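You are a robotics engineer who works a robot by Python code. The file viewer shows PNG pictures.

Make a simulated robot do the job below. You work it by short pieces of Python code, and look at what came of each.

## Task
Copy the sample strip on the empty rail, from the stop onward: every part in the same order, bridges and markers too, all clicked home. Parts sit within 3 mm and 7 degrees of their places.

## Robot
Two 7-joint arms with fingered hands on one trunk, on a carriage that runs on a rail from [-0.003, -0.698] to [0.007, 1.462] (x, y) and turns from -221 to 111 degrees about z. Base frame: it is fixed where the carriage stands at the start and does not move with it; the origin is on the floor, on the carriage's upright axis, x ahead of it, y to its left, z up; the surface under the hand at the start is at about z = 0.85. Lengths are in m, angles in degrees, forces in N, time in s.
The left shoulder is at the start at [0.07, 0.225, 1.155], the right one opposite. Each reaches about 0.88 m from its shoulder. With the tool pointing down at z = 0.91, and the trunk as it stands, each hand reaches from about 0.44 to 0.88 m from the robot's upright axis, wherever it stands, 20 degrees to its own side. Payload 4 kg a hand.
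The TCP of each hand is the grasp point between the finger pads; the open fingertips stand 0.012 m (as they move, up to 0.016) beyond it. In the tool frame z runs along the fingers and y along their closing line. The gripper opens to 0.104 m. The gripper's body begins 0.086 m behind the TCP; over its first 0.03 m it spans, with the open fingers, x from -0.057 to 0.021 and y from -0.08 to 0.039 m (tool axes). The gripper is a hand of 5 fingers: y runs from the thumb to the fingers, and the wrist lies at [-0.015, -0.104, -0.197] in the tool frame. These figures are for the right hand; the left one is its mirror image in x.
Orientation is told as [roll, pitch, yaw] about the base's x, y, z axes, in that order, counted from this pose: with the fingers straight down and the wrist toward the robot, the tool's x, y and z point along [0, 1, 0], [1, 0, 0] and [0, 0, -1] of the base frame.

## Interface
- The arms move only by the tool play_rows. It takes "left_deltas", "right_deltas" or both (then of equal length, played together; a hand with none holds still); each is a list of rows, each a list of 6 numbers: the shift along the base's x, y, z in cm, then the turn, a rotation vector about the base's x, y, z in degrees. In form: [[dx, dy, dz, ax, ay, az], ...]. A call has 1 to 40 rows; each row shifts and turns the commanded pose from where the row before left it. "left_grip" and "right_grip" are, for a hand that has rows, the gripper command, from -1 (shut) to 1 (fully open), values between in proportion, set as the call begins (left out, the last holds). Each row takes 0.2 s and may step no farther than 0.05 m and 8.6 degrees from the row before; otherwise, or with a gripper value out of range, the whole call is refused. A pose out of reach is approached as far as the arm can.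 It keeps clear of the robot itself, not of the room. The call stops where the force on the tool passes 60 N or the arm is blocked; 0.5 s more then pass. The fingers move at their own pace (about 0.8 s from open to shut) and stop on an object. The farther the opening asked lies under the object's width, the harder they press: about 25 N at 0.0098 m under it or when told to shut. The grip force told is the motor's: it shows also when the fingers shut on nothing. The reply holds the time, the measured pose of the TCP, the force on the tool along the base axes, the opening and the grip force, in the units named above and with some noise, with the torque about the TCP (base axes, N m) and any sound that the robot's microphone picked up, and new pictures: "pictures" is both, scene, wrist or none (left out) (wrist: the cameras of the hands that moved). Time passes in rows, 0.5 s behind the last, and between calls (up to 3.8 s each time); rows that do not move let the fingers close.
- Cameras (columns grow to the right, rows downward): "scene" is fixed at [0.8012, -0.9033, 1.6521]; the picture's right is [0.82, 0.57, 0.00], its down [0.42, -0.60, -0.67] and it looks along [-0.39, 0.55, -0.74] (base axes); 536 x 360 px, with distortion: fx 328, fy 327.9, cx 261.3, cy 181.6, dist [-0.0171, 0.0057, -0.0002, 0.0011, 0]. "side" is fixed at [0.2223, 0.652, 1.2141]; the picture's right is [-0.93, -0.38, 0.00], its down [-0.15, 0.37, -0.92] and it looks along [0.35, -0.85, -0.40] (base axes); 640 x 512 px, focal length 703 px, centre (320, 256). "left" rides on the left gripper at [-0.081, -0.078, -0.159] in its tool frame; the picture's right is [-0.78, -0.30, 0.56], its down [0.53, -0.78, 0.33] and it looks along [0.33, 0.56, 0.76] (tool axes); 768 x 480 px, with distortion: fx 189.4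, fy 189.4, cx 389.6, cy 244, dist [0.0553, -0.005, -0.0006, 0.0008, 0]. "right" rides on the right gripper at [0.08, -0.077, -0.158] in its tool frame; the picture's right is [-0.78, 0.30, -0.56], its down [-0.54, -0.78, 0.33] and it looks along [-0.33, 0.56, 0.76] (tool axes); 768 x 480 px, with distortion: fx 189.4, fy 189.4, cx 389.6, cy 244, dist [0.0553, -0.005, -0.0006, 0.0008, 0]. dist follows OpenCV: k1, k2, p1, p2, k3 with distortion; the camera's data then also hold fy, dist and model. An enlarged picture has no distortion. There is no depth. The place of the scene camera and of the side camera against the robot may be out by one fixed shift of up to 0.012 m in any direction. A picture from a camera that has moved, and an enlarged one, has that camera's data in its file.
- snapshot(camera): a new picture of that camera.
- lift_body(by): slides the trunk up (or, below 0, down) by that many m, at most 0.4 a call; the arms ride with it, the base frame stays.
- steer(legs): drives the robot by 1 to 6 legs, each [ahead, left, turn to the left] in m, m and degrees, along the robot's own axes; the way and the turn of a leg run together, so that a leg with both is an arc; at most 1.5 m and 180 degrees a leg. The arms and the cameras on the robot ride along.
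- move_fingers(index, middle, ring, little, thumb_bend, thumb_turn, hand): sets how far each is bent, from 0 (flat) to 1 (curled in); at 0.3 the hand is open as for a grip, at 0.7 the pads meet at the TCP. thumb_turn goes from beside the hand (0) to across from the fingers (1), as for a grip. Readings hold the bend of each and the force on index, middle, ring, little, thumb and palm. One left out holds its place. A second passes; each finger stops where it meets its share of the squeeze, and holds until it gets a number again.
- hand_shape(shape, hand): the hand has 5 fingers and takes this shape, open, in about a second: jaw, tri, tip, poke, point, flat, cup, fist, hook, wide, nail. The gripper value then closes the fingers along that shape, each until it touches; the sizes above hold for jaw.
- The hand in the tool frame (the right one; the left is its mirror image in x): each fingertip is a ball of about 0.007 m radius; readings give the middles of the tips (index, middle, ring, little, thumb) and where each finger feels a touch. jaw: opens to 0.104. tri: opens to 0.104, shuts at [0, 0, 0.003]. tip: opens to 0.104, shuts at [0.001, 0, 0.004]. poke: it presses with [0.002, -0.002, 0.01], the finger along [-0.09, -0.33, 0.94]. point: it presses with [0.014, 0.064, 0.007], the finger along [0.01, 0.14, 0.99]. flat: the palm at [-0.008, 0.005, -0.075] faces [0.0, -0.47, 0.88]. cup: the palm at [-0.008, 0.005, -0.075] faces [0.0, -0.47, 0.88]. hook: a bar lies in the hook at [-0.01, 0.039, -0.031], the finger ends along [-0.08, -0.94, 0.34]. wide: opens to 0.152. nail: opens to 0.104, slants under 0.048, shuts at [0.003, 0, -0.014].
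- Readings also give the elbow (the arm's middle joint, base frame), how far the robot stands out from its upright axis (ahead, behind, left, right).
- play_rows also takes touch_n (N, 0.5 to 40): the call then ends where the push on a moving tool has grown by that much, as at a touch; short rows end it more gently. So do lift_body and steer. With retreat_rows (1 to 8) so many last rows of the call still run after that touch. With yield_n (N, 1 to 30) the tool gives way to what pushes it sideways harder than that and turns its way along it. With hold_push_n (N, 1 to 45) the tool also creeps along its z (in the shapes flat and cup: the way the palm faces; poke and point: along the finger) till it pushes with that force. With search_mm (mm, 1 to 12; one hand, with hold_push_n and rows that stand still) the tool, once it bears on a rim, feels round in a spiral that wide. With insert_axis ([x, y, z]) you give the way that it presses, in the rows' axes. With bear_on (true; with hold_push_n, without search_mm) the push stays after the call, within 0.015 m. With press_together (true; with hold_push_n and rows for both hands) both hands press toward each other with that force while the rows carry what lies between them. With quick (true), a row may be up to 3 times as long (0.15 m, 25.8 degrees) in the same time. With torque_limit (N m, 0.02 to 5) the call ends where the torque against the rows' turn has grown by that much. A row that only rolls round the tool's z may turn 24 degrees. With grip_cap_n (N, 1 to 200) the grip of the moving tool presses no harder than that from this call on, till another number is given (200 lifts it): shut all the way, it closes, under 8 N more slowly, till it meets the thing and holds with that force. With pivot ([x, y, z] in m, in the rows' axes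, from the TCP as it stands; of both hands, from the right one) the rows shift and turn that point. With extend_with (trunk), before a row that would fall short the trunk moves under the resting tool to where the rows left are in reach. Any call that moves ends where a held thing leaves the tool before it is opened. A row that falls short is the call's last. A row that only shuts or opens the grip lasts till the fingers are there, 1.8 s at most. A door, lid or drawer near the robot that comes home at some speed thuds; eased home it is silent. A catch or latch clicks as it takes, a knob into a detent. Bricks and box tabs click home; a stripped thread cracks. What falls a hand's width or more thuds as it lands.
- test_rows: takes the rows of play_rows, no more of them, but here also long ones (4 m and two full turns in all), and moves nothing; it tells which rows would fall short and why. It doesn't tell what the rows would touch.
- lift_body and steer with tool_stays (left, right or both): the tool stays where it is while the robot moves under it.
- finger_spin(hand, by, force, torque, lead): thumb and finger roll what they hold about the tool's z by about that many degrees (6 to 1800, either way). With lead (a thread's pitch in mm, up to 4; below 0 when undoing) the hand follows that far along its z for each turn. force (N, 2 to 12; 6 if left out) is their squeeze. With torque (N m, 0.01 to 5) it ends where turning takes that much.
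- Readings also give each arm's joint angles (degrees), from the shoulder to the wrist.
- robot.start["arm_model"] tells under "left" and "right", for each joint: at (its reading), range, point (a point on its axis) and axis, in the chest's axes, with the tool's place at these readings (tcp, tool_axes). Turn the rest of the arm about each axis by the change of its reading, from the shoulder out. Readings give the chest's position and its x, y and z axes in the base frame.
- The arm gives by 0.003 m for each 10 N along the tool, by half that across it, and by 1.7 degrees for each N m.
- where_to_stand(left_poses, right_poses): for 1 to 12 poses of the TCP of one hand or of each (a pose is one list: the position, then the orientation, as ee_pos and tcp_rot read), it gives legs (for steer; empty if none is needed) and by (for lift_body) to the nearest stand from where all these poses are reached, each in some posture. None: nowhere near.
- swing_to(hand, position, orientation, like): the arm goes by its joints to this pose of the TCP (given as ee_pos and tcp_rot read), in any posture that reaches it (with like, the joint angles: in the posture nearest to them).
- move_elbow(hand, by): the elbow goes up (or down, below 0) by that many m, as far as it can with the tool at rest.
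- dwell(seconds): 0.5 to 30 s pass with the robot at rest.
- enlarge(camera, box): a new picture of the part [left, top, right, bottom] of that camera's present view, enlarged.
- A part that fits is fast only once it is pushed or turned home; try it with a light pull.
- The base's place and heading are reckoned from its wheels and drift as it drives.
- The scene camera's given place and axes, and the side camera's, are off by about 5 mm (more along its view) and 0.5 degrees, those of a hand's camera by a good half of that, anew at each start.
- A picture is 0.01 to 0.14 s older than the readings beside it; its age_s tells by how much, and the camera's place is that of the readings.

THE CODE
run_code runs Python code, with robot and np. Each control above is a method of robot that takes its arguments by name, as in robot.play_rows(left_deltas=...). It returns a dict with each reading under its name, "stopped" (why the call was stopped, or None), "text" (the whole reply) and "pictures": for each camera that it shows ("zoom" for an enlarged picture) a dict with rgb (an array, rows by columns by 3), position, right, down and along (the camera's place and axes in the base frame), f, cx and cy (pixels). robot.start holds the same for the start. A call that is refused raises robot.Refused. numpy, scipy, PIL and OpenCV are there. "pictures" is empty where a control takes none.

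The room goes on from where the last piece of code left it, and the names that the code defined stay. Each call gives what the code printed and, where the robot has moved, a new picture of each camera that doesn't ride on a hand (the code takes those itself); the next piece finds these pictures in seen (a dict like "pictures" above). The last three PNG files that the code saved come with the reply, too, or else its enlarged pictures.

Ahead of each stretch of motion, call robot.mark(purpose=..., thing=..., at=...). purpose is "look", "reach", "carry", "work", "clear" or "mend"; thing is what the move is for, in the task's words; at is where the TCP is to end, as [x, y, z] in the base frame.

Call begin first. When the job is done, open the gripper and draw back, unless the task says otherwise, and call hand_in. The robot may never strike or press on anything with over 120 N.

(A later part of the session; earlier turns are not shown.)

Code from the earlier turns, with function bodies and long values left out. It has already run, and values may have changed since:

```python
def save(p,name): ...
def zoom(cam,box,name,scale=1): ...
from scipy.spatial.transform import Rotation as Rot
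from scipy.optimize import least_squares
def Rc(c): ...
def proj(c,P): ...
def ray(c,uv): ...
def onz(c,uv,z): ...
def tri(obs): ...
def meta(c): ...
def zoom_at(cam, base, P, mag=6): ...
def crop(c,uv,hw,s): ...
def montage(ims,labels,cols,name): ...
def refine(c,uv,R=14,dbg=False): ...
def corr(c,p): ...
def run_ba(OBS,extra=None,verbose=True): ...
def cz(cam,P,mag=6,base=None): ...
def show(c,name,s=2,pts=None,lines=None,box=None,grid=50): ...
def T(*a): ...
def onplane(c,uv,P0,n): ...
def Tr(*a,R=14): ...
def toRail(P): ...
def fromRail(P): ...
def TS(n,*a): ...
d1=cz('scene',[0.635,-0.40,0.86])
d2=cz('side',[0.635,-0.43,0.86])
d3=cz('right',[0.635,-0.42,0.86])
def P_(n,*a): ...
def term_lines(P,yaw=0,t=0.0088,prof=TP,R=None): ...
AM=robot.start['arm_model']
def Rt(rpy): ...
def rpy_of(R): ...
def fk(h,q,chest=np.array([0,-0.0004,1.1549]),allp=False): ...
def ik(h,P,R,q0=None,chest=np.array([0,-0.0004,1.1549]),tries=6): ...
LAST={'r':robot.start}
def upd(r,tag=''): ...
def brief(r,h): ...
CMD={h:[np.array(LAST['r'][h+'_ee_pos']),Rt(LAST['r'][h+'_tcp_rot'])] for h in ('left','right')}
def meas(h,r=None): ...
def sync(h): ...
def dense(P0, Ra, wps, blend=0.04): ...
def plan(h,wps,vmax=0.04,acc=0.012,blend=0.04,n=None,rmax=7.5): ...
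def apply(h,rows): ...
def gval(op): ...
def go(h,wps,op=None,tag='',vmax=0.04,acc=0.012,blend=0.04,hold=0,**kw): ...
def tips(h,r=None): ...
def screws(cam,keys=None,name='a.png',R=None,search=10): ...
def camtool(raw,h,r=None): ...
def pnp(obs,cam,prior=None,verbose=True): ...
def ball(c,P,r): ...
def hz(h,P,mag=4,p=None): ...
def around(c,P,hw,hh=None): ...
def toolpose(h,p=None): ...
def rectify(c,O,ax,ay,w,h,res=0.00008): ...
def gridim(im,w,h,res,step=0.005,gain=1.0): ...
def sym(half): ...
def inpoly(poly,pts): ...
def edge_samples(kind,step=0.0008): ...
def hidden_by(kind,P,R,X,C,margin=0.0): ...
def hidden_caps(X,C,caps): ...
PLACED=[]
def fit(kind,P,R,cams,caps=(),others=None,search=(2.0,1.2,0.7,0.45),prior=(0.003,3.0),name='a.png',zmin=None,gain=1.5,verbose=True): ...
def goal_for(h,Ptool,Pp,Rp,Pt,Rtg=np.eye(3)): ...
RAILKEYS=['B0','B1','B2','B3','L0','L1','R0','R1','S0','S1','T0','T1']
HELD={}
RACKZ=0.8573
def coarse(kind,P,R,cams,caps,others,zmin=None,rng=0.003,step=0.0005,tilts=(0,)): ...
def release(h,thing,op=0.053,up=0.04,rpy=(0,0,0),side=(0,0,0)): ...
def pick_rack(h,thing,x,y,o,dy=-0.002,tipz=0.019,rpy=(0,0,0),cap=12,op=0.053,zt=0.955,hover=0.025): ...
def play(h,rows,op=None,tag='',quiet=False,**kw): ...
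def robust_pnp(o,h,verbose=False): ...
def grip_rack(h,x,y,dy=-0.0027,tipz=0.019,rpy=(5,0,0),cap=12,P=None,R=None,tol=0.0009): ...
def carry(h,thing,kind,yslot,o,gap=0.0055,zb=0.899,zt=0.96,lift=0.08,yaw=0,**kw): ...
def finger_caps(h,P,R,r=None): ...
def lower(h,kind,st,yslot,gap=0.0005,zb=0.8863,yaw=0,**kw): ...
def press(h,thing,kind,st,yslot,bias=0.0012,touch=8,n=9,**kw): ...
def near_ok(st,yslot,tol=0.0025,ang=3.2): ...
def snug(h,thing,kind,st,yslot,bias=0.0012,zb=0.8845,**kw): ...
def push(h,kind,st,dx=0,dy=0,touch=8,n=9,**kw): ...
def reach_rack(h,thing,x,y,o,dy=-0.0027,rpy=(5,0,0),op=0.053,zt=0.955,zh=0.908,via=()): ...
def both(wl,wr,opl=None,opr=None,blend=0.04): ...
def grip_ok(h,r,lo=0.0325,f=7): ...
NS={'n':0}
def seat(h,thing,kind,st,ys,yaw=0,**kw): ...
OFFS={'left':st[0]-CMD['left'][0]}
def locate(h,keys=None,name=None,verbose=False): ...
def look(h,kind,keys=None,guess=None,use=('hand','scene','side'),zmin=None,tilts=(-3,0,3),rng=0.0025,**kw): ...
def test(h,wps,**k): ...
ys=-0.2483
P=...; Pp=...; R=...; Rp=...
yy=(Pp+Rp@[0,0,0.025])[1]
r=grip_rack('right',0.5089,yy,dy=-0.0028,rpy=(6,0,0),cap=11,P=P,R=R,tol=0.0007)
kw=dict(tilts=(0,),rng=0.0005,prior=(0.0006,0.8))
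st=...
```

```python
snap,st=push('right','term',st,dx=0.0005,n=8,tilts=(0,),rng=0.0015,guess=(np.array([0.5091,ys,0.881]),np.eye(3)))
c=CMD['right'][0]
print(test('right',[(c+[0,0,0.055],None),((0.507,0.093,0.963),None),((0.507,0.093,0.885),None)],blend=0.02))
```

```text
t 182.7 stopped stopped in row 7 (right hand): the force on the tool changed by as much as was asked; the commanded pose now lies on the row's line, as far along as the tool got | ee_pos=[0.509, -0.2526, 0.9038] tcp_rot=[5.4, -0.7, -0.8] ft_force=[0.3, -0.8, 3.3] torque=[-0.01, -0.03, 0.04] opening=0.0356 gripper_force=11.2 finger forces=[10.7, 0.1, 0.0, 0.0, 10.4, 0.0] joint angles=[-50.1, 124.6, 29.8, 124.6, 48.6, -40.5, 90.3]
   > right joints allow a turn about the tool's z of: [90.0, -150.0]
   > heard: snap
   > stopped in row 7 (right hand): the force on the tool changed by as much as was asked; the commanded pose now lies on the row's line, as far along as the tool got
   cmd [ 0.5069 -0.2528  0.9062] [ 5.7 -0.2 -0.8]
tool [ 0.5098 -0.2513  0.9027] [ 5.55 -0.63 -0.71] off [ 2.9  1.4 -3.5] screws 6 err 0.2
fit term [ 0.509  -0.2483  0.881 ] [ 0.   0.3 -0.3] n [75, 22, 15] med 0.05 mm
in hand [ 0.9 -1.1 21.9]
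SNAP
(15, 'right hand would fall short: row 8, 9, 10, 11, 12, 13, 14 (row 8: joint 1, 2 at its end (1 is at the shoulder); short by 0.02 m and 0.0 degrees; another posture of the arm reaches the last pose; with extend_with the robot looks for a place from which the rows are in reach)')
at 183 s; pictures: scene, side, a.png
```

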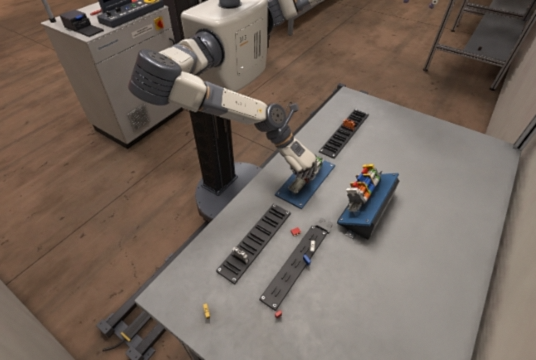

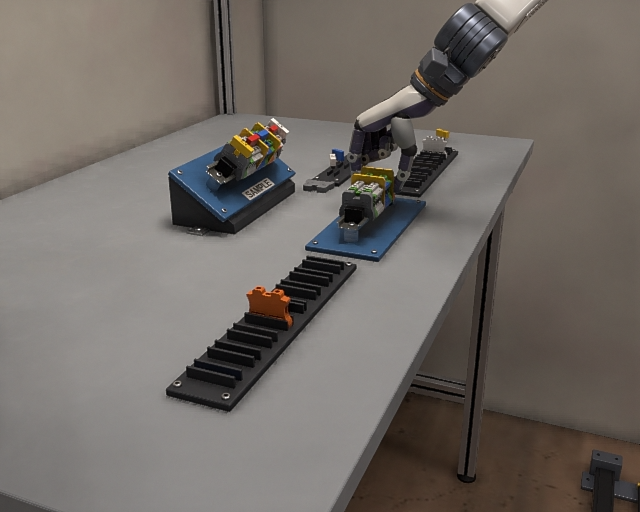

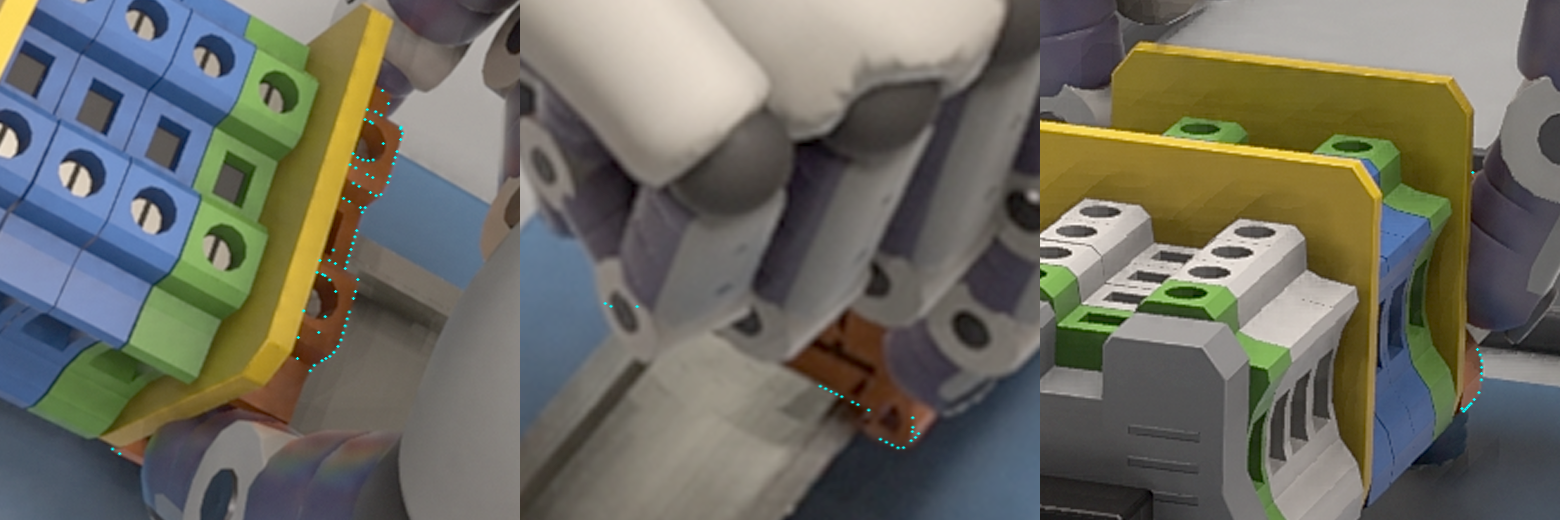

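```python
PLACED.append(('term',st[2],st[3]))
ch=np.array(LAST['r']['chest position']); print(ch)
def ik_near(h,P,R,q0,ch,w=0.02):
    rg=np.array(AM[h]['range']); q0=np.clip(np.array(q0,float),rg[:,0]+1,rg[:,1]-1)
    def f(q):
        p,r=fk(h,q,ch); return np.r_[(p-P)*1000,np.degrees(Rot.from_matrix(r@R.T).as_rotvec())*3,(q-q0)*w]
    s=least_squares(f,q0,bounds=(rg[:,0],rg[:,1])); return s.x,np.linalg.norm(s.fun[:6])
q0,e0=ik_near('right',np.array([0.507,-0.255,0.99]),Rt([5,0,0]),LAST['r']['right_joint angles'],ch); print(q0.round(0),e0)
for like in ([71,5,-84,98,34,-96,87],[90,20,-100,100,55,-80,85],[50,0,-55,100,20,-105,70]):
    q1,e1=ik_near('right',np.array([0.509,0.093,0.98]),Rt([5,0,0]),like,ch); print(q1.round(0),round(e1,2))
    for u in np.linspace(0,1,9):
        p,r_,pts=fk('right',q0+(q1-q0)*u,ch,True); print('   ',p.round(3),rpy_of(r_).round(0),pts[3].round(2))
```

```text
[0.0002 0.0002 1.1523]
[-36. 123.  31. 125.  71. -45.  73.] 0.011686726881921966
[  78.    7.  -74.  103.   43. -102.   85.] 0.0
    [ 0.507 -0.255  0.99 ] [ 5. -0. -0.] [ 0.2  -0.51  1.3 ]
    [ 0.509 -0.363  0.994] [  9.  -2. -19.] [ 0.13 -0.55  1.25]
    [ 0.497 -0.416  0.962] [ 15.   2. -32.] [ 0.09 -0.56  1.17]
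    [ 0.498 -0.402  0.913] [ 21.  10. -37.] [ 0.1  -0.56  1.09]
    [ 0.517 -0.329  0.876] [ 25.  17. -35.] [ 0.14 -0.53  1.02]
    [ 0.54 -0.22  0.87] [ 27.  21. -27.] [ 0.21 -0.48  0.98]
    [ 0.549 -0.099  0.896] [ 25.  19. -17.] [ 0.29 -0.41  0.98]
    [0.537 0.01  0.937] [17. 12. -8.] [ 0.36 -0.33  1.02]
    [0.509 0.093 0.98 ] [ 5. -0. -0.] [ 0.4  -0.25  1.08]
[ 95.   9. -92. 103.  58. -87.  97.] 0.0
    [ 0.507 -0.255  0.99 ] [ 5. -0. -0.] [ 0.2  -0.51  1.3 ]
    [ 0.508 -0.359  0.997] [ 12.  -1. -20.] [ 0.13 -0.55  1.25]
    [ 0.5   -0.399  0.968] [ 21.   5. -33.] [ 0.09 -0.56  1.18]
    [ 0.509 -0.369  0.927] [ 29.  13. -36.] [ 0.1  -0.56  1.1 ]
    [ 0.532 -0.281  0.904] [ 35.  21. -31.] [ 0.16 -0.53  1.03]
    [ 0.549 -0.161  0.911] [ 37.  24. -22.] [ 0.24 -0.48  1.01]
    [ 0.544 -0.044  0.937] [ 33.  21. -12.] [ 0.32 -0.42  1.03]
    [0.523 0.046 0.962] [22. 13. -5.] [ 0.38 -0.34  1.1 ]
    [0.509 0.093 0.98 ] [5. 0. 0.] [ 0.41 -0.26  1.18]
[  59.   -2.  -55.  103.   21. -113.   66.] 0.0
    [ 0.507 -0.255  0.99 ] [ 5. -0. -0.] [ 0.2  -0.51  1.3 ]
    [ 0.511 -0.37   0.991] [  6.  -3. -17.] [ 0.13 -0.55  1.24]
    [ 0.496 -0.434  0.954] [  9.  -1. -29.] [ 0.09 -0.56  1.16]
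    [ 0.49  -0.434  0.896] [ 13.   5. -36.] [ 0.09 -0.55  1.07]
    [ 0.503 -0.373  0.846] [ 15.  11. -36.] [ 0.12 -0.52  0.99]
    [ 0.528 -0.269  0.828] [ 17.  15. -30.] [ 0.19 -0.46  0.93]
    [ 0.547 -0.143  0.851] [ 16.  15. -20.] [ 0.26 -0.38  0.92]
    [ 0.544 -0.017  0.907] [ 13.  10. -10.] [ 0.32 -0.29  0.94]
    [0.509 0.093 0.98 ] [ 5. -0.  0.] [ 0.37 -0.2   0.99]
at 183 s; pictures: none, as the robot has not moved
```

```python
release('right','orange terminal 1',rpy=(5,0,0),up=0.045,side=(0,-0.001,0))
oL=np.array([0.0004,0.0022,-0.0098]); oR=np.array([0.004,0.003,-0.004])
robot.mark(purpose='reach',thing='orange terminal 2',at=[0.5103,0.097,0.883])
r=both([(np.array([0.5103,0.097,1.0])-oL,(-5,0,0)),(np.array([0.5103,0.097,0.912])-oL,None)],
       [(np.array([0.5097,-0.45,0.96])-oR,(5,0,0)),(np.array([0.5097,-0.578,0.955])-oR,None),(np.array([0.5097,-0.578,0.912])-oR,None)],opl=0.053)
if r:
    P,R,Pp,Rp=look('left','term',guess=(np.array([0.5096,0.0983,RACKZ]),np.eye(3)),zmin=0.869,tilts=(0,),rng=0.002,use=('hand','scene'))
    yy=(Pp+Rp@[0,0,0.025])[1]; print(yy,NS)
```

```text
t 188.0 stopped None | ee_pos=[0.5101, 0.095, 0.9114] tcp_rot=[-4.7, 0.2, 0.2] ft_force=[0.4, 0.7, -0.2] torque=[-0.01, -0.01, -0.01] opening=0.052 gripper_force=0.1 finger forces=[0.0, 0.0, 0.0, 0.0, 0.0, 0.0] joint angles=[80.6, 42.0, -89.4, 122.2, 44.9, -79.6, 85.8]
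   > left joints allow a turn about the tool's z of: [230.0, -100.0]
   > right joints allow a turn about the tool's z of: [180.0, -90.0]
R [0.5088, -0.582, 0.9123] [7.6, 89.6, -16.1, 84.6, 100.8, -45.2, -8.3]
tool [0.509  0.096  0.9088] [-4.85  0.24  0.15] off [ -0.9   1.2 -13. ] screws 6 err 0.3
fit term [0.5096 0.0988 0.8569] [-0.1 -0.1 -0.1] n [222, 191] med 0.08 mm
in hand [ 7.1  0.8 51.5]
0.09879487692225268 {'n': 6}
at 188 s; pictures: scene, side, a.png
```

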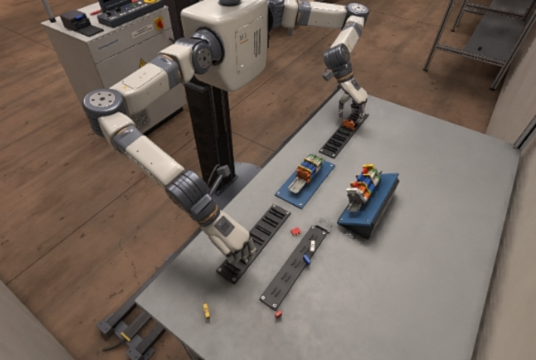

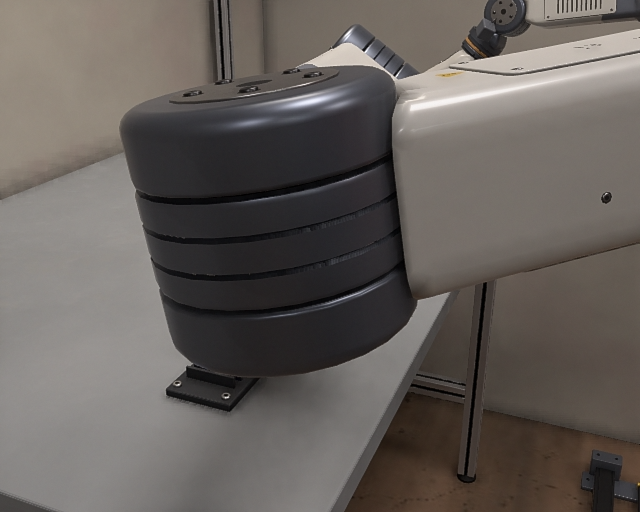

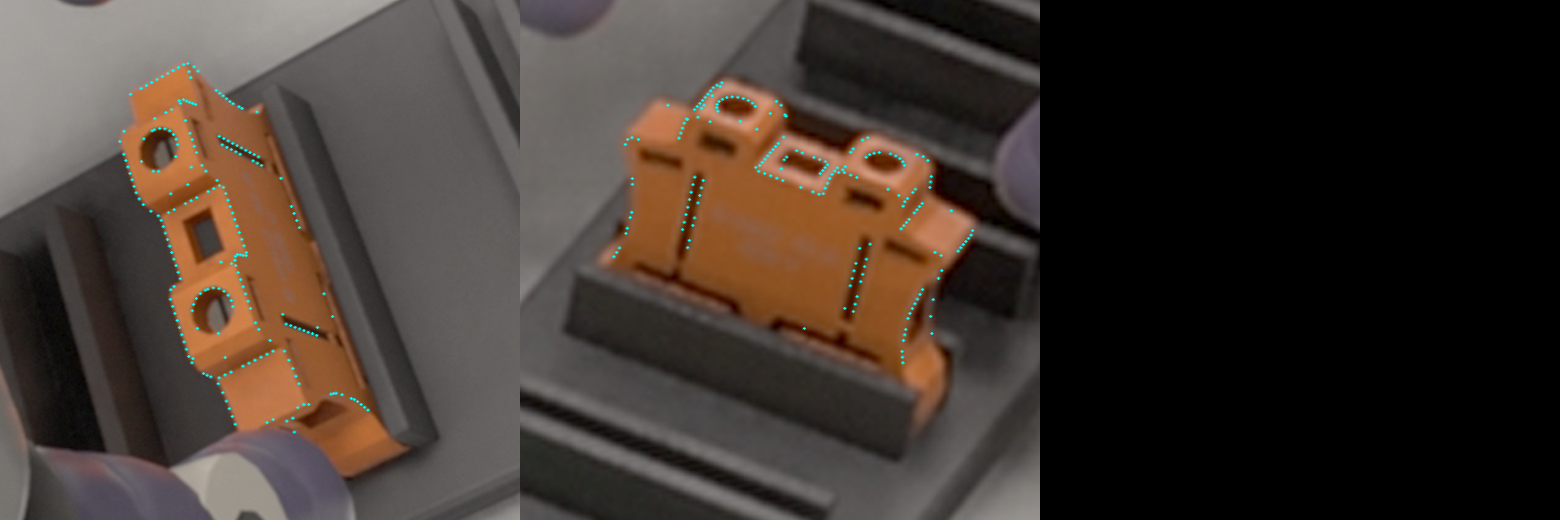

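```python
ys=-0.2572
r=grip_rack('left',0.5096,0.0988,dy=-0.002,tipz=0.0217,rpy=(-5,0,0),cap=12,P=P,R=R,tol=0.0008)
if r and grip_ok('left',r):
    a,b=HELD['left']; Rg=b.T; hov=np.array([0.5091,ys-0.0052,0.899])-Rg@a; o=OFFS['left']+[0.002,0.001,-0.001]
    robot.mark(purpose='carry',thing='orange terminal 2',at=(np.array([0.5091,ys,0.881])-Rg@a).round(4).tolist())
    rows=plan('left',[(CMD['left'][0]+[0,0,0.09],None),(np.r_[hov[:2]-[0,0.001],0.978]-o,Rg),(hov-o,None)],blend=0.018)
    t=robot.test_rows(left_deltas=rows.tolist())['text']; print(t.split('\n')[0])
    if 'every row' in t:
        r=play('left',rows); st=look('left','term',RAILKEYS)
```

```text
tool [0.5106 0.0971 0.8843] [-5.3  -0.08 -0.36] off [ -0.7   1.3 -11.5] screws 6 err 0.3
grip error mm [0.2 0.  1.6] [-5.3 -0.1 -0.4]
t 190.9 stopped None | ee_pos=[0.5118, 0.0954, 0.8857] tcp_rot=[-5.2, 0.0, -0.3] ft_force=[-0.2, -1.1, 0.6] torque=[0.0, -0.01, 0.0] opening=0.0344 gripper_force=11.7 finger forces=[11.3, 0.0, 0.0, 0.1, 11.3, 0.1] joint angles=[77.6, 42.3, -90.7, 121.3, 41.0, -76.9, 86.0]
   > left joints allow a turn about the tool's z of: [230.0, -100.0]
   cmd [0.5113 0.0959 0.8958] [-5.1 -0.2 -0.1]
[[0.0004, 0.0195, 0.0045], None, None, None, [0.0006, -0.0205, 0.0029]]
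grip ok 0.0344 [11.3, 0.0, 0.0, 0.1, 11.3, 0.1] [[0.0004, 0.0195, 0.0045], None, None, None, [0.0006, -0.0205, 0.0029]]
every row is in reach
t 194.5 stopped None | ee_pos=[0.5102, -0.2667, 0.93] tcp_rot=[-5.2, 0.0, -0.3] ft_force=[0.0, 0.1, -0.8] torque=[0.02, -0.03, -0.04] opening=0.0343 gripper_force=11.6 finger forces=[11.2, 0.0, 0.0, 0.0, 11.1, 0.0] joint angles=[86.0, -20.7, -91.0, 68.4, 49.1, -84.4, 92.8]
   > left joints allow a turn about the tool's z of: [120.0, 0.0]
   cmd [ 0.5088 -0.2663  0.9385] [-5.3 -0.1 -0.4]
tool [ 0.51   -0.265   0.9268] [-5.23 -0.2  -0.33] off [  1.3   1.4 -11.7] screws 9 err 0.2
fit term [ 0.5091 -0.2631  0.9   ] [-0.4  0.5  0.5] n [164, 196, 152] med 0.06 mm
in hand [ 4.3 -1.1 26.5]
at 195 s; pictures: scene, side, a.png
```

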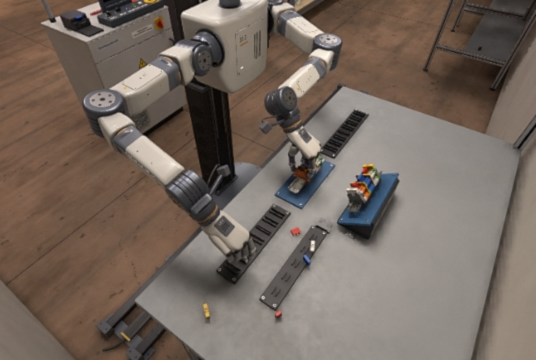

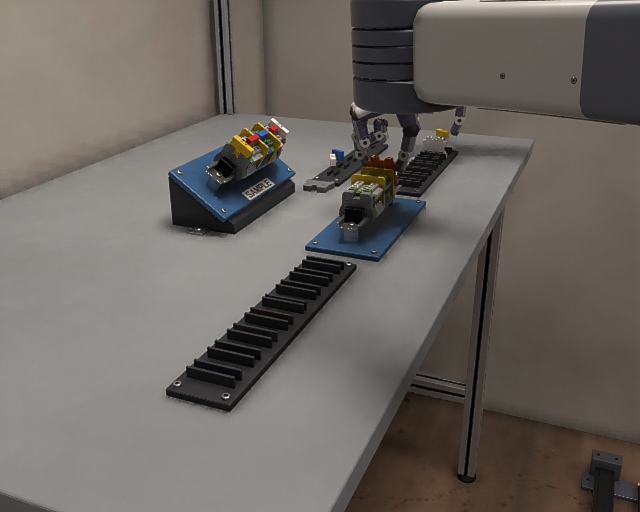

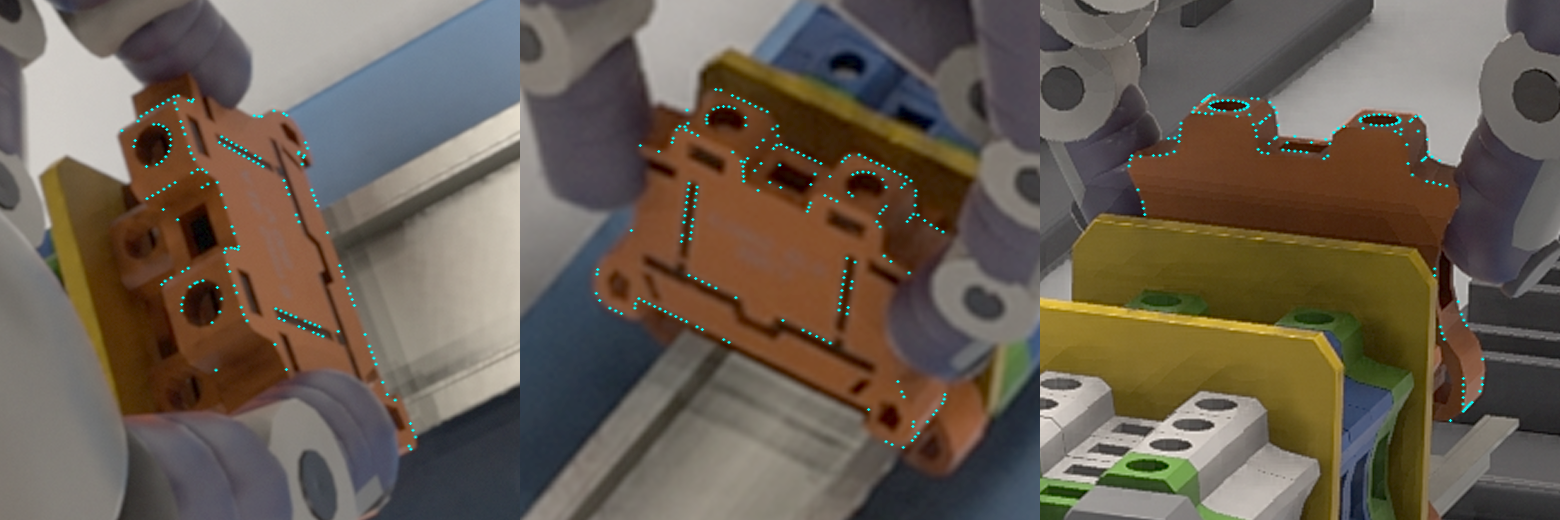

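```python
kw=dict(tilts=(-1.5,0,1.5),rng=0.001)
st=lower('left','term',st,ys,gap=0.0013,zb=0.885,yaw=0,**kw)
if near_ok(st,ys,0.0035):
    st=snug('left','orange terminal 2','term',st,ys,bias=0.0005,zb=0.8828,**kw); print(LAST['r']['left_finger forces'])
    if abs(st[2][1]-ys)<0.0007 and near_ok(st,ys): snap,st=push('left','term',st,n=7,dy=(ys-st[2][1])*0.8,guess=(np.array([0.5091,ys,0.881]),np.eye(3)),**kw)
```

```text
F [0.1, -0.3, -0.7] None
tool [ 0.5084 -0.2603  0.9125] [-4.98 -0.63 -0.87] off [ -0.1   1.6 -11. ] screws 9 err 0.2
fit term [ 0.5076 -0.2579  0.8857] [ 0.3  0.3 -0.7] n [167, 215, 59] med 0.07 mm
in hand [ 4.8 -1.1 26.5]
F [-0.9, -2.2, 0.8] None False
tool [ 0.5104 -0.259   0.9095] [-4.97 -0.59 -0.87] off [  0.4   1.7 -11.2] screws 9 err 0.2
fit term [ 0.5092 -0.257   0.8831] [-0.   0.7 -0.4] n [174, 207, 11] med 0.05 mm
in hand [ 4.3 -1.5 26.1]
[11.1, 0.0, 0.1, 0.0, 11.9, 0.0]
t 198.3 stopped stopped in row 7 (left hand): the force on the tool changed by as much as was asked; the commanded pose now lies on the row's line, as far along as the tool got | ee_pos=[0.5096, -0.2608, 0.9094] tcp_rot=[-5.0, -0.5, -0.8] ft_force=[-0.6, -1.5, 1.8] torque=[-0.01, 0.06, 0.0] opening=0.0343 gripper_force=11.4 finger forces=[11.2, 0.1, 0.0, 0.0, 12.1, 0.0] joint angles=[84.0, -19.6, -92.6, 69.7, 47.1, -83.3, 93.5]
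   > left joints allow a turn about the tool's z of: [120.0, 0.0]
   > heard: snap
   > stopped in row 7 (left hand): the force on the tool changed by as much as was asked; the commanded pose now lies on the row's line, as far along as the tool got
   cmd [ 0.51   -0.2609  0.9185] [-4.9 -0.6 -0.8]
tool [ 0.5102 -0.2592  0.9075] [-4.99 -0.68 -0.85] off [  0.2   1.7 -10.9] screws 9 err 0.2
fit term [ 0.5091 -0.2572  0.8812] [-0.1 -0.  -0.4] n [191, 209, 19] med 0.04 mm
in hand [ 4.2 -1.5 26. ]
SNAP
at 198 s; pictures: scene, side, a.png
```

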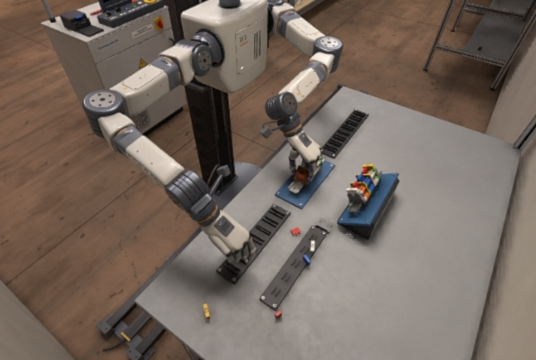

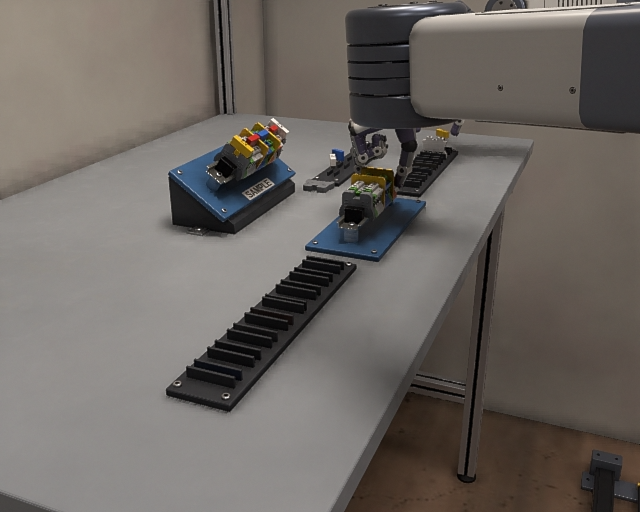

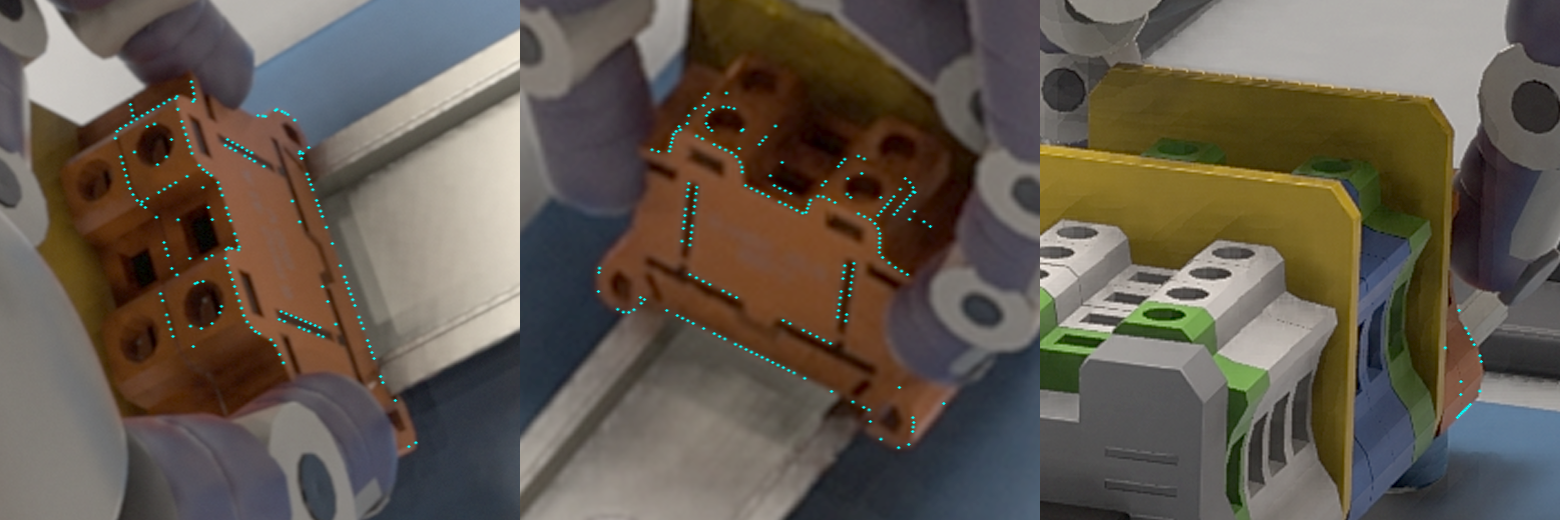

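```python
PLACED.append(('term',st[2],st[3]))
robot.mark(purpose='clear',thing='orange terminal 2',at=[0.60,0.20,1.30])
Pk=CMD['left'][0].copy()
rows=np.r_[np.zeros((1,6)),plan('left',[(Pk+[0,0,0.08],None),((0.55,0.05,1.17),(0,0,0)),((0.60,0.20,1.312),None)])]
t=robot.test_rows(left_deltas=rows.tolist())['text']; print(t.split('\n')[0])
if 'every row' in t:
    r=play('left',rows,op=0.054,quiet=True); print(r['stopped'])
    ys=-0.2661
    P,R,Pp,Rp=look('right','term',guess=(np.array([0.5089,-0.575,RACKZ]),np.eye(3)),zmin=0.869,tilts=(0,),rng=0.001,name='b.png')
    yy=(Pp+Rp@[0,0,0.025])[1]; print(yy)
    robot.mark(purpose='reach',thing='white terminal 4',at=[0.5097,-0.5777,0.880])
    r=grip_rack('right',0.5089,yy,dy=-0.0025,rpy=(5,0,0),cap=12,P=P,R=R,tol=0.0008)
    if r and grip_ok('right',r): st=carry('right','white terminal 4','term',ys,np.array([0.0026,0.002,-0.0042]),yaw=0,zt=0.955,lift=0.07)
```

```text
every row is in reach
None
tool [ 0.51   -0.579   0.9102] [ 5.31 -0.11 -0.24] off [ 4.3  2.  -5.8] screws 7 err 0.2
fit term [ 0.5088 -0.5748  0.8574] [ 0.4  0.  -0.1] n [190, 32, 239] med 0.07 mm
in hand [-0.7 -1.3 53. ]
-0.5749715592162151
tool [ 0.5092 -0.5776  0.8801] [ 5.38 -0.08 -0.23] off [ 3.8  2.2 -5.8] screws 5 err 0.2
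grip error mm [-0.5  0.2 -0. ] [ 5.4 -0.1 -0.2]
t 206.4 stopped None | ee_pos=[0.5078, -0.5804, 0.881] tcp_rot=[5.3, -0.1, -0.2] ft_force=[-0.6, -0.2, 0.2] torque=[0.01, 0.0, -0.01] opening=0.035 gripper_force=12.1 finger forces=[10.9, 0.0, 0.0, 0.0, 10.9, 0.0] joint angles=[7.0, 88.0, -17.4, 84.3, 99.6, -43.1, -8.6]
   > right joints allow a turn about the tool's z of: [180.0, -90.0]
   cmd [ 0.5054 -0.5798  0.8859] [4.7 0.1 0.2]
[[0.0003, 0.0187, 0.0034], None, None, None, [0.0006, -0.021, 0.0038]]
grip ok 0.035 [10.9, 0.0, 0.0, 0.0, 10.9, 0.0] [[0.0003, 0.0187, 0.0034], None, None, None, [0.0006, -0.021, 0.0038]]
t 209.5 stopped None | ee_pos=[0.5102, -0.2762, 0.9207] tcp_rot=[5.7, -0.1, -0.2] ft_force=[0.1, 0.1, -0.2] torque=[0.03, -0.02, -0.04] opening=0.0346 gripper_force=11.4 finger forces=[11.0, 0.0, 0.0, 0.0, 11.1, 0.1] joint angles=[-43.9, 121.6, 25.7, 123.7, 55.5, -38.1, 81.3]
   > right joints allow a turn about the tool's z of: [120.0, -20.0]
   cmd [ 0.5075 -0.2762  0.926 ] [ 5.4 -0.1 -0.2]
tool [ 0.51   -0.2744  0.9189] [ 5.72 -0.11 -0.29] off [ 2.5  1.8 -7.1] screws 7 err 0.2
fit term [ 0.5091 -0.2721  0.8958] [ 0.2 -0.3 -0.1] n [195, 25, 200] med 0.05 mm
in hand [-0.1 -0.9 23.2]
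at 209 s; pictures: scene, side, b.png, a.png
```

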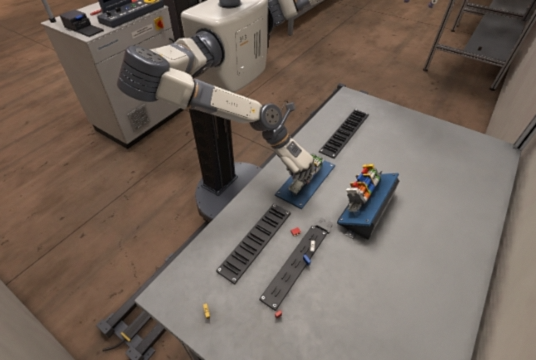

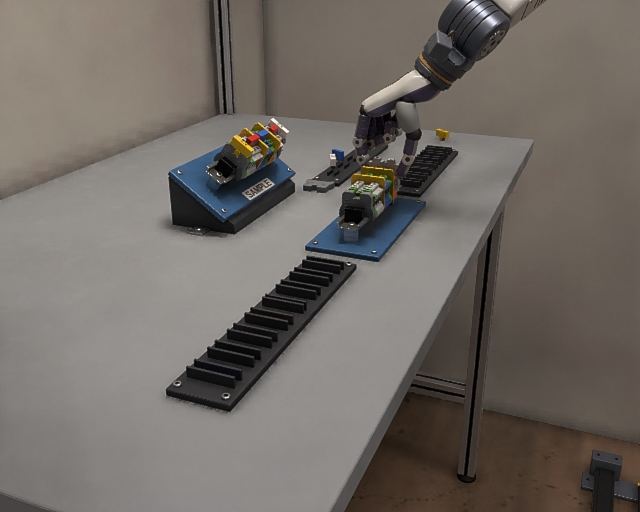

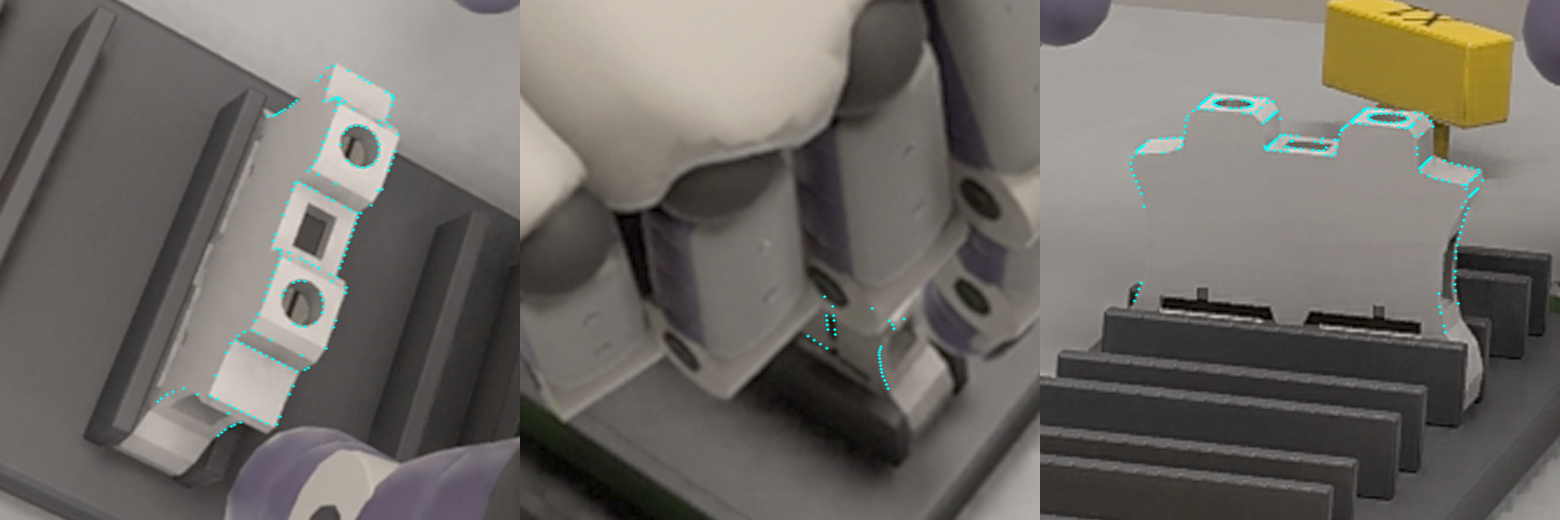

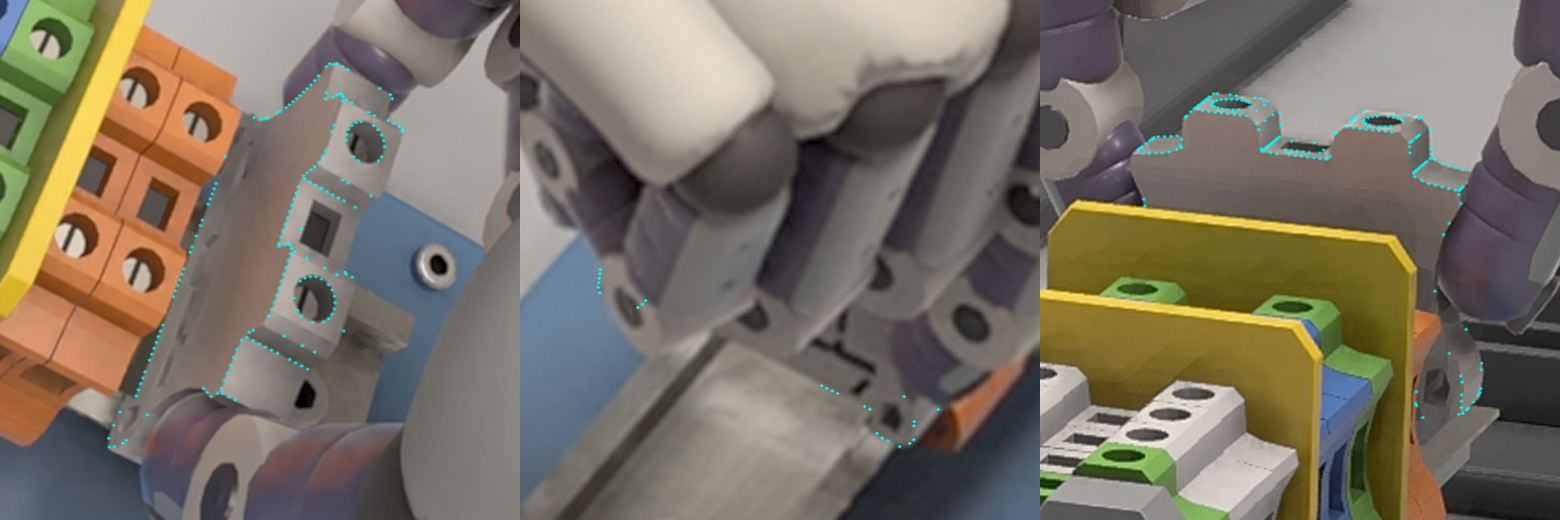

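```python
kw=dict(tilts=(-1.5,0,1.5),rng=0.001,prior=(0.001,1.5))
st=lower('right','term',st,ys,gap=0.001,zb=0.885,yaw=-0.2,**kw)
if near_ok(st,ys,0.0035):
    st=snug('right','white terminal 4','term',st,ys,bias=0.0005,zb=0.8828,**kw); print(LAST['r']['right_finger forces'])
    if abs(st[2][1]-ys)<0.0007 and near_ok(st,ys): snap,st=push('right','term',st,n=7,dy=(ys-st[2][1])*0.8,guess=(np.array([0.5091,ys,0.881]),np.eye(3)),**kw)
```

```text
F [-0.6, 0.6, -0.6] None
tool [ 0.5106 -0.2704  0.9092] [ 5.46  0.3  -0.76] off [ 3.   0.8 -6. ] screws 7 err 0.2
fit term [ 0.5095 -0.2682  0.8864] [-0.3  0.1 -0.7] n [164, 27, 142] med 0.05 mm
in hand [-0.  -1.  22.9]
F [0.9, -0.6, 0.8] None False
tool [ 0.5099 -0.268   0.9057] [ 5.42  0.27 -0.79] off [ 2.7  0.5 -5.9] screws 7 err 0.2
fit term [ 0.5088 -0.2659  0.8828] [-0.2  0.2 -0.5] n [136, 22, 71] med 0.05 mm
in hand [-0.1 -1.1 23. ]
[11.1, 0.0, 0.0, 0.0, 11.1, 0.0]
t 213.1 stopped stopped in row 7 (right hand): the force on the tool changed by as much as was asked; the commanded pose now lies on the row's line, as far along as the tool got | ee_pos=[0.5095, -0.2692, 0.9049] tcp_rot=[5.4, 0.2, -0.7] ft_force=[-0.1, -0.7, 1.6] torque=[0.03, -0.02, 0.0] opening=0.0343 gripper_force=11.7 finger forces=[12.2, 0.0, 0.0, 0.0, 11.4, 0.0] joint angles=[-48.0, 122.8, 27.5, 123.4, 51.7, -38.9, 85.6]
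   > right joints allow a turn about the tool's z of: [110.0, -150.0]
   > heard: snap
   > stopped in row 7 (right hand): the force on the tool changed by as much as was asked; the commanded pose now lies on the row's line, as far along as the tool got
   cmd [ 0.5072 -0.2687  0.9083] [ 5.2  0.2 -0.4]
tool [ 0.5099 -0.268   0.9037] [ 5.45  0.17 -0.77] off [ 2.7  0.6 -4.6] screws 5 err 0.1
fit term [ 0.5091 -0.2661  0.8809] [ 0.2 -0.  -0.1] n [114, 34, 44] med 0.06 mm
in hand [-0.3 -0.7 22.9]
SNAP
at 213 s; pictures: scene, side, a.png
```

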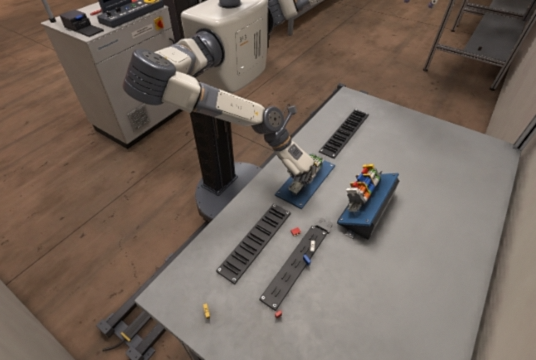

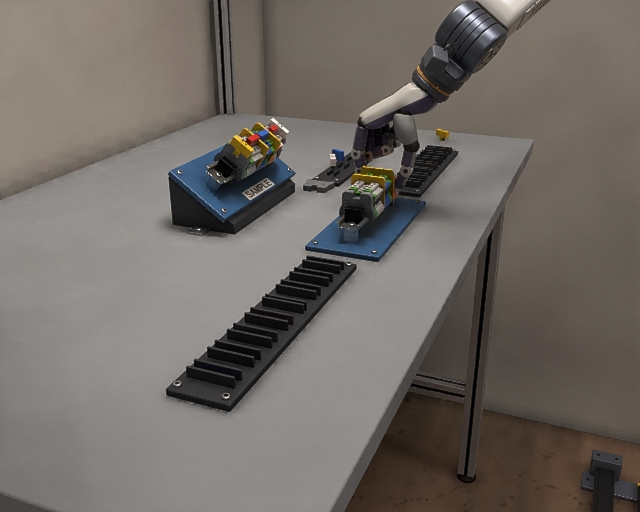

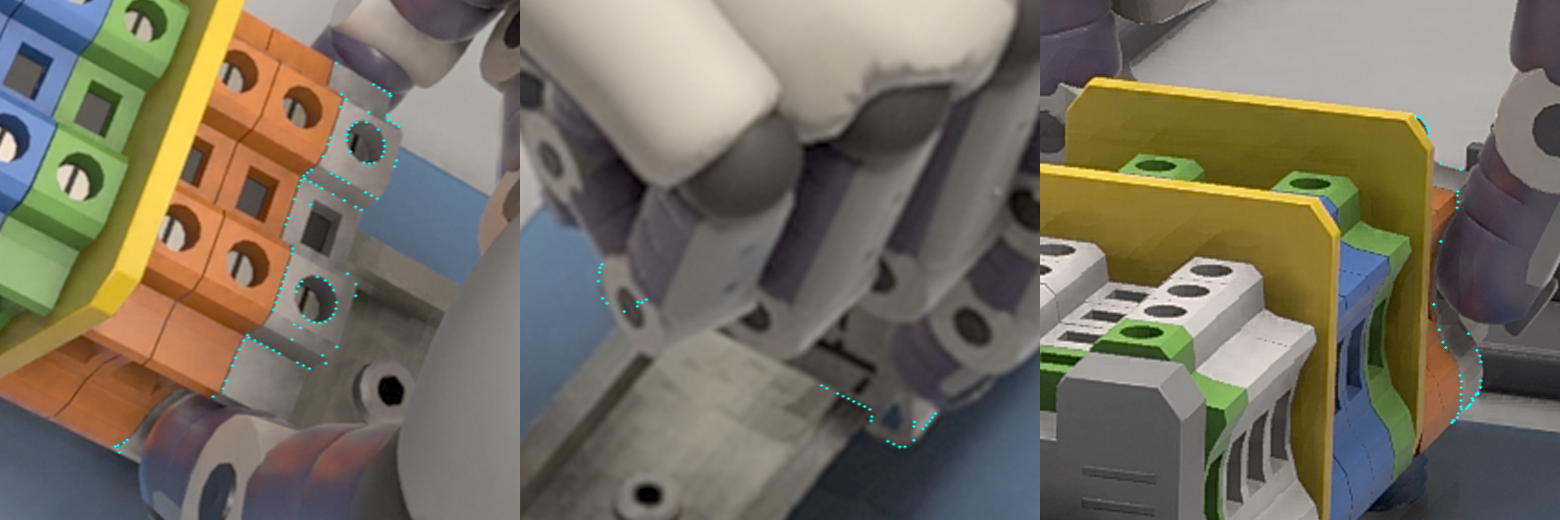

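```python
PLACED.append(('term',st[2],st[3]))
P,R=st[:2]; Q=st[2]+[0,0,0.018]
g2=cz('scene',P+[0,-0.02,0.04]); show(g2,'a.png',s=2.5)
g3=cz('side',P+[0,0,0.08],mag=3.5); show(g3,'b.png',s=2)
# stand corners
print('sample plate corners',fromRail([0.461,-0.331,0.8573]),fromRail([0.461,-0.331,0.8493]),fromRail([0.557,-0.331,0.8573]))
print('wedge',T((d1,(1015,268),2.5),(d2,(99,789),2),(d3,(443,147),2)),T((d1,(1024,232),2.5),(d2,(98,676),2),(d3,(458,113),2)))
cams=[d1,d2,d3]; Rl=Rot.from_euler('z',1.5,degrees=True).as_matrix()@Rot.from_euler('x',-90,degrees=True).as_matrix()
CL2=fit('clamp',np.array([0.6432,-0.3663,0.854]),Rl,cams,others=[],search=(1.2,0.8,0.5,0.4),name='c.png')
```

```text
sample plate corners [ 0.6743 -0.3311  0.8784] [ 0.6789 -0.3311  0.8718] [ 0.7529 -0.3312  0.9335]
wedge (array([ 0.6692, -0.3179,  0.8494]), array([1. , 2.7, 1.4])) (array([ 0.669 , -0.3185,  0.8638]), array([0.9, 1.5, 1.3]))
fit clamp [ 0.6432 -0.3661  0.8539] [-89.9  -0.    1.4] n [212, 269, 254] med 0.07 mm
at 213 s; pictures: a.png, b.png, c.png
```

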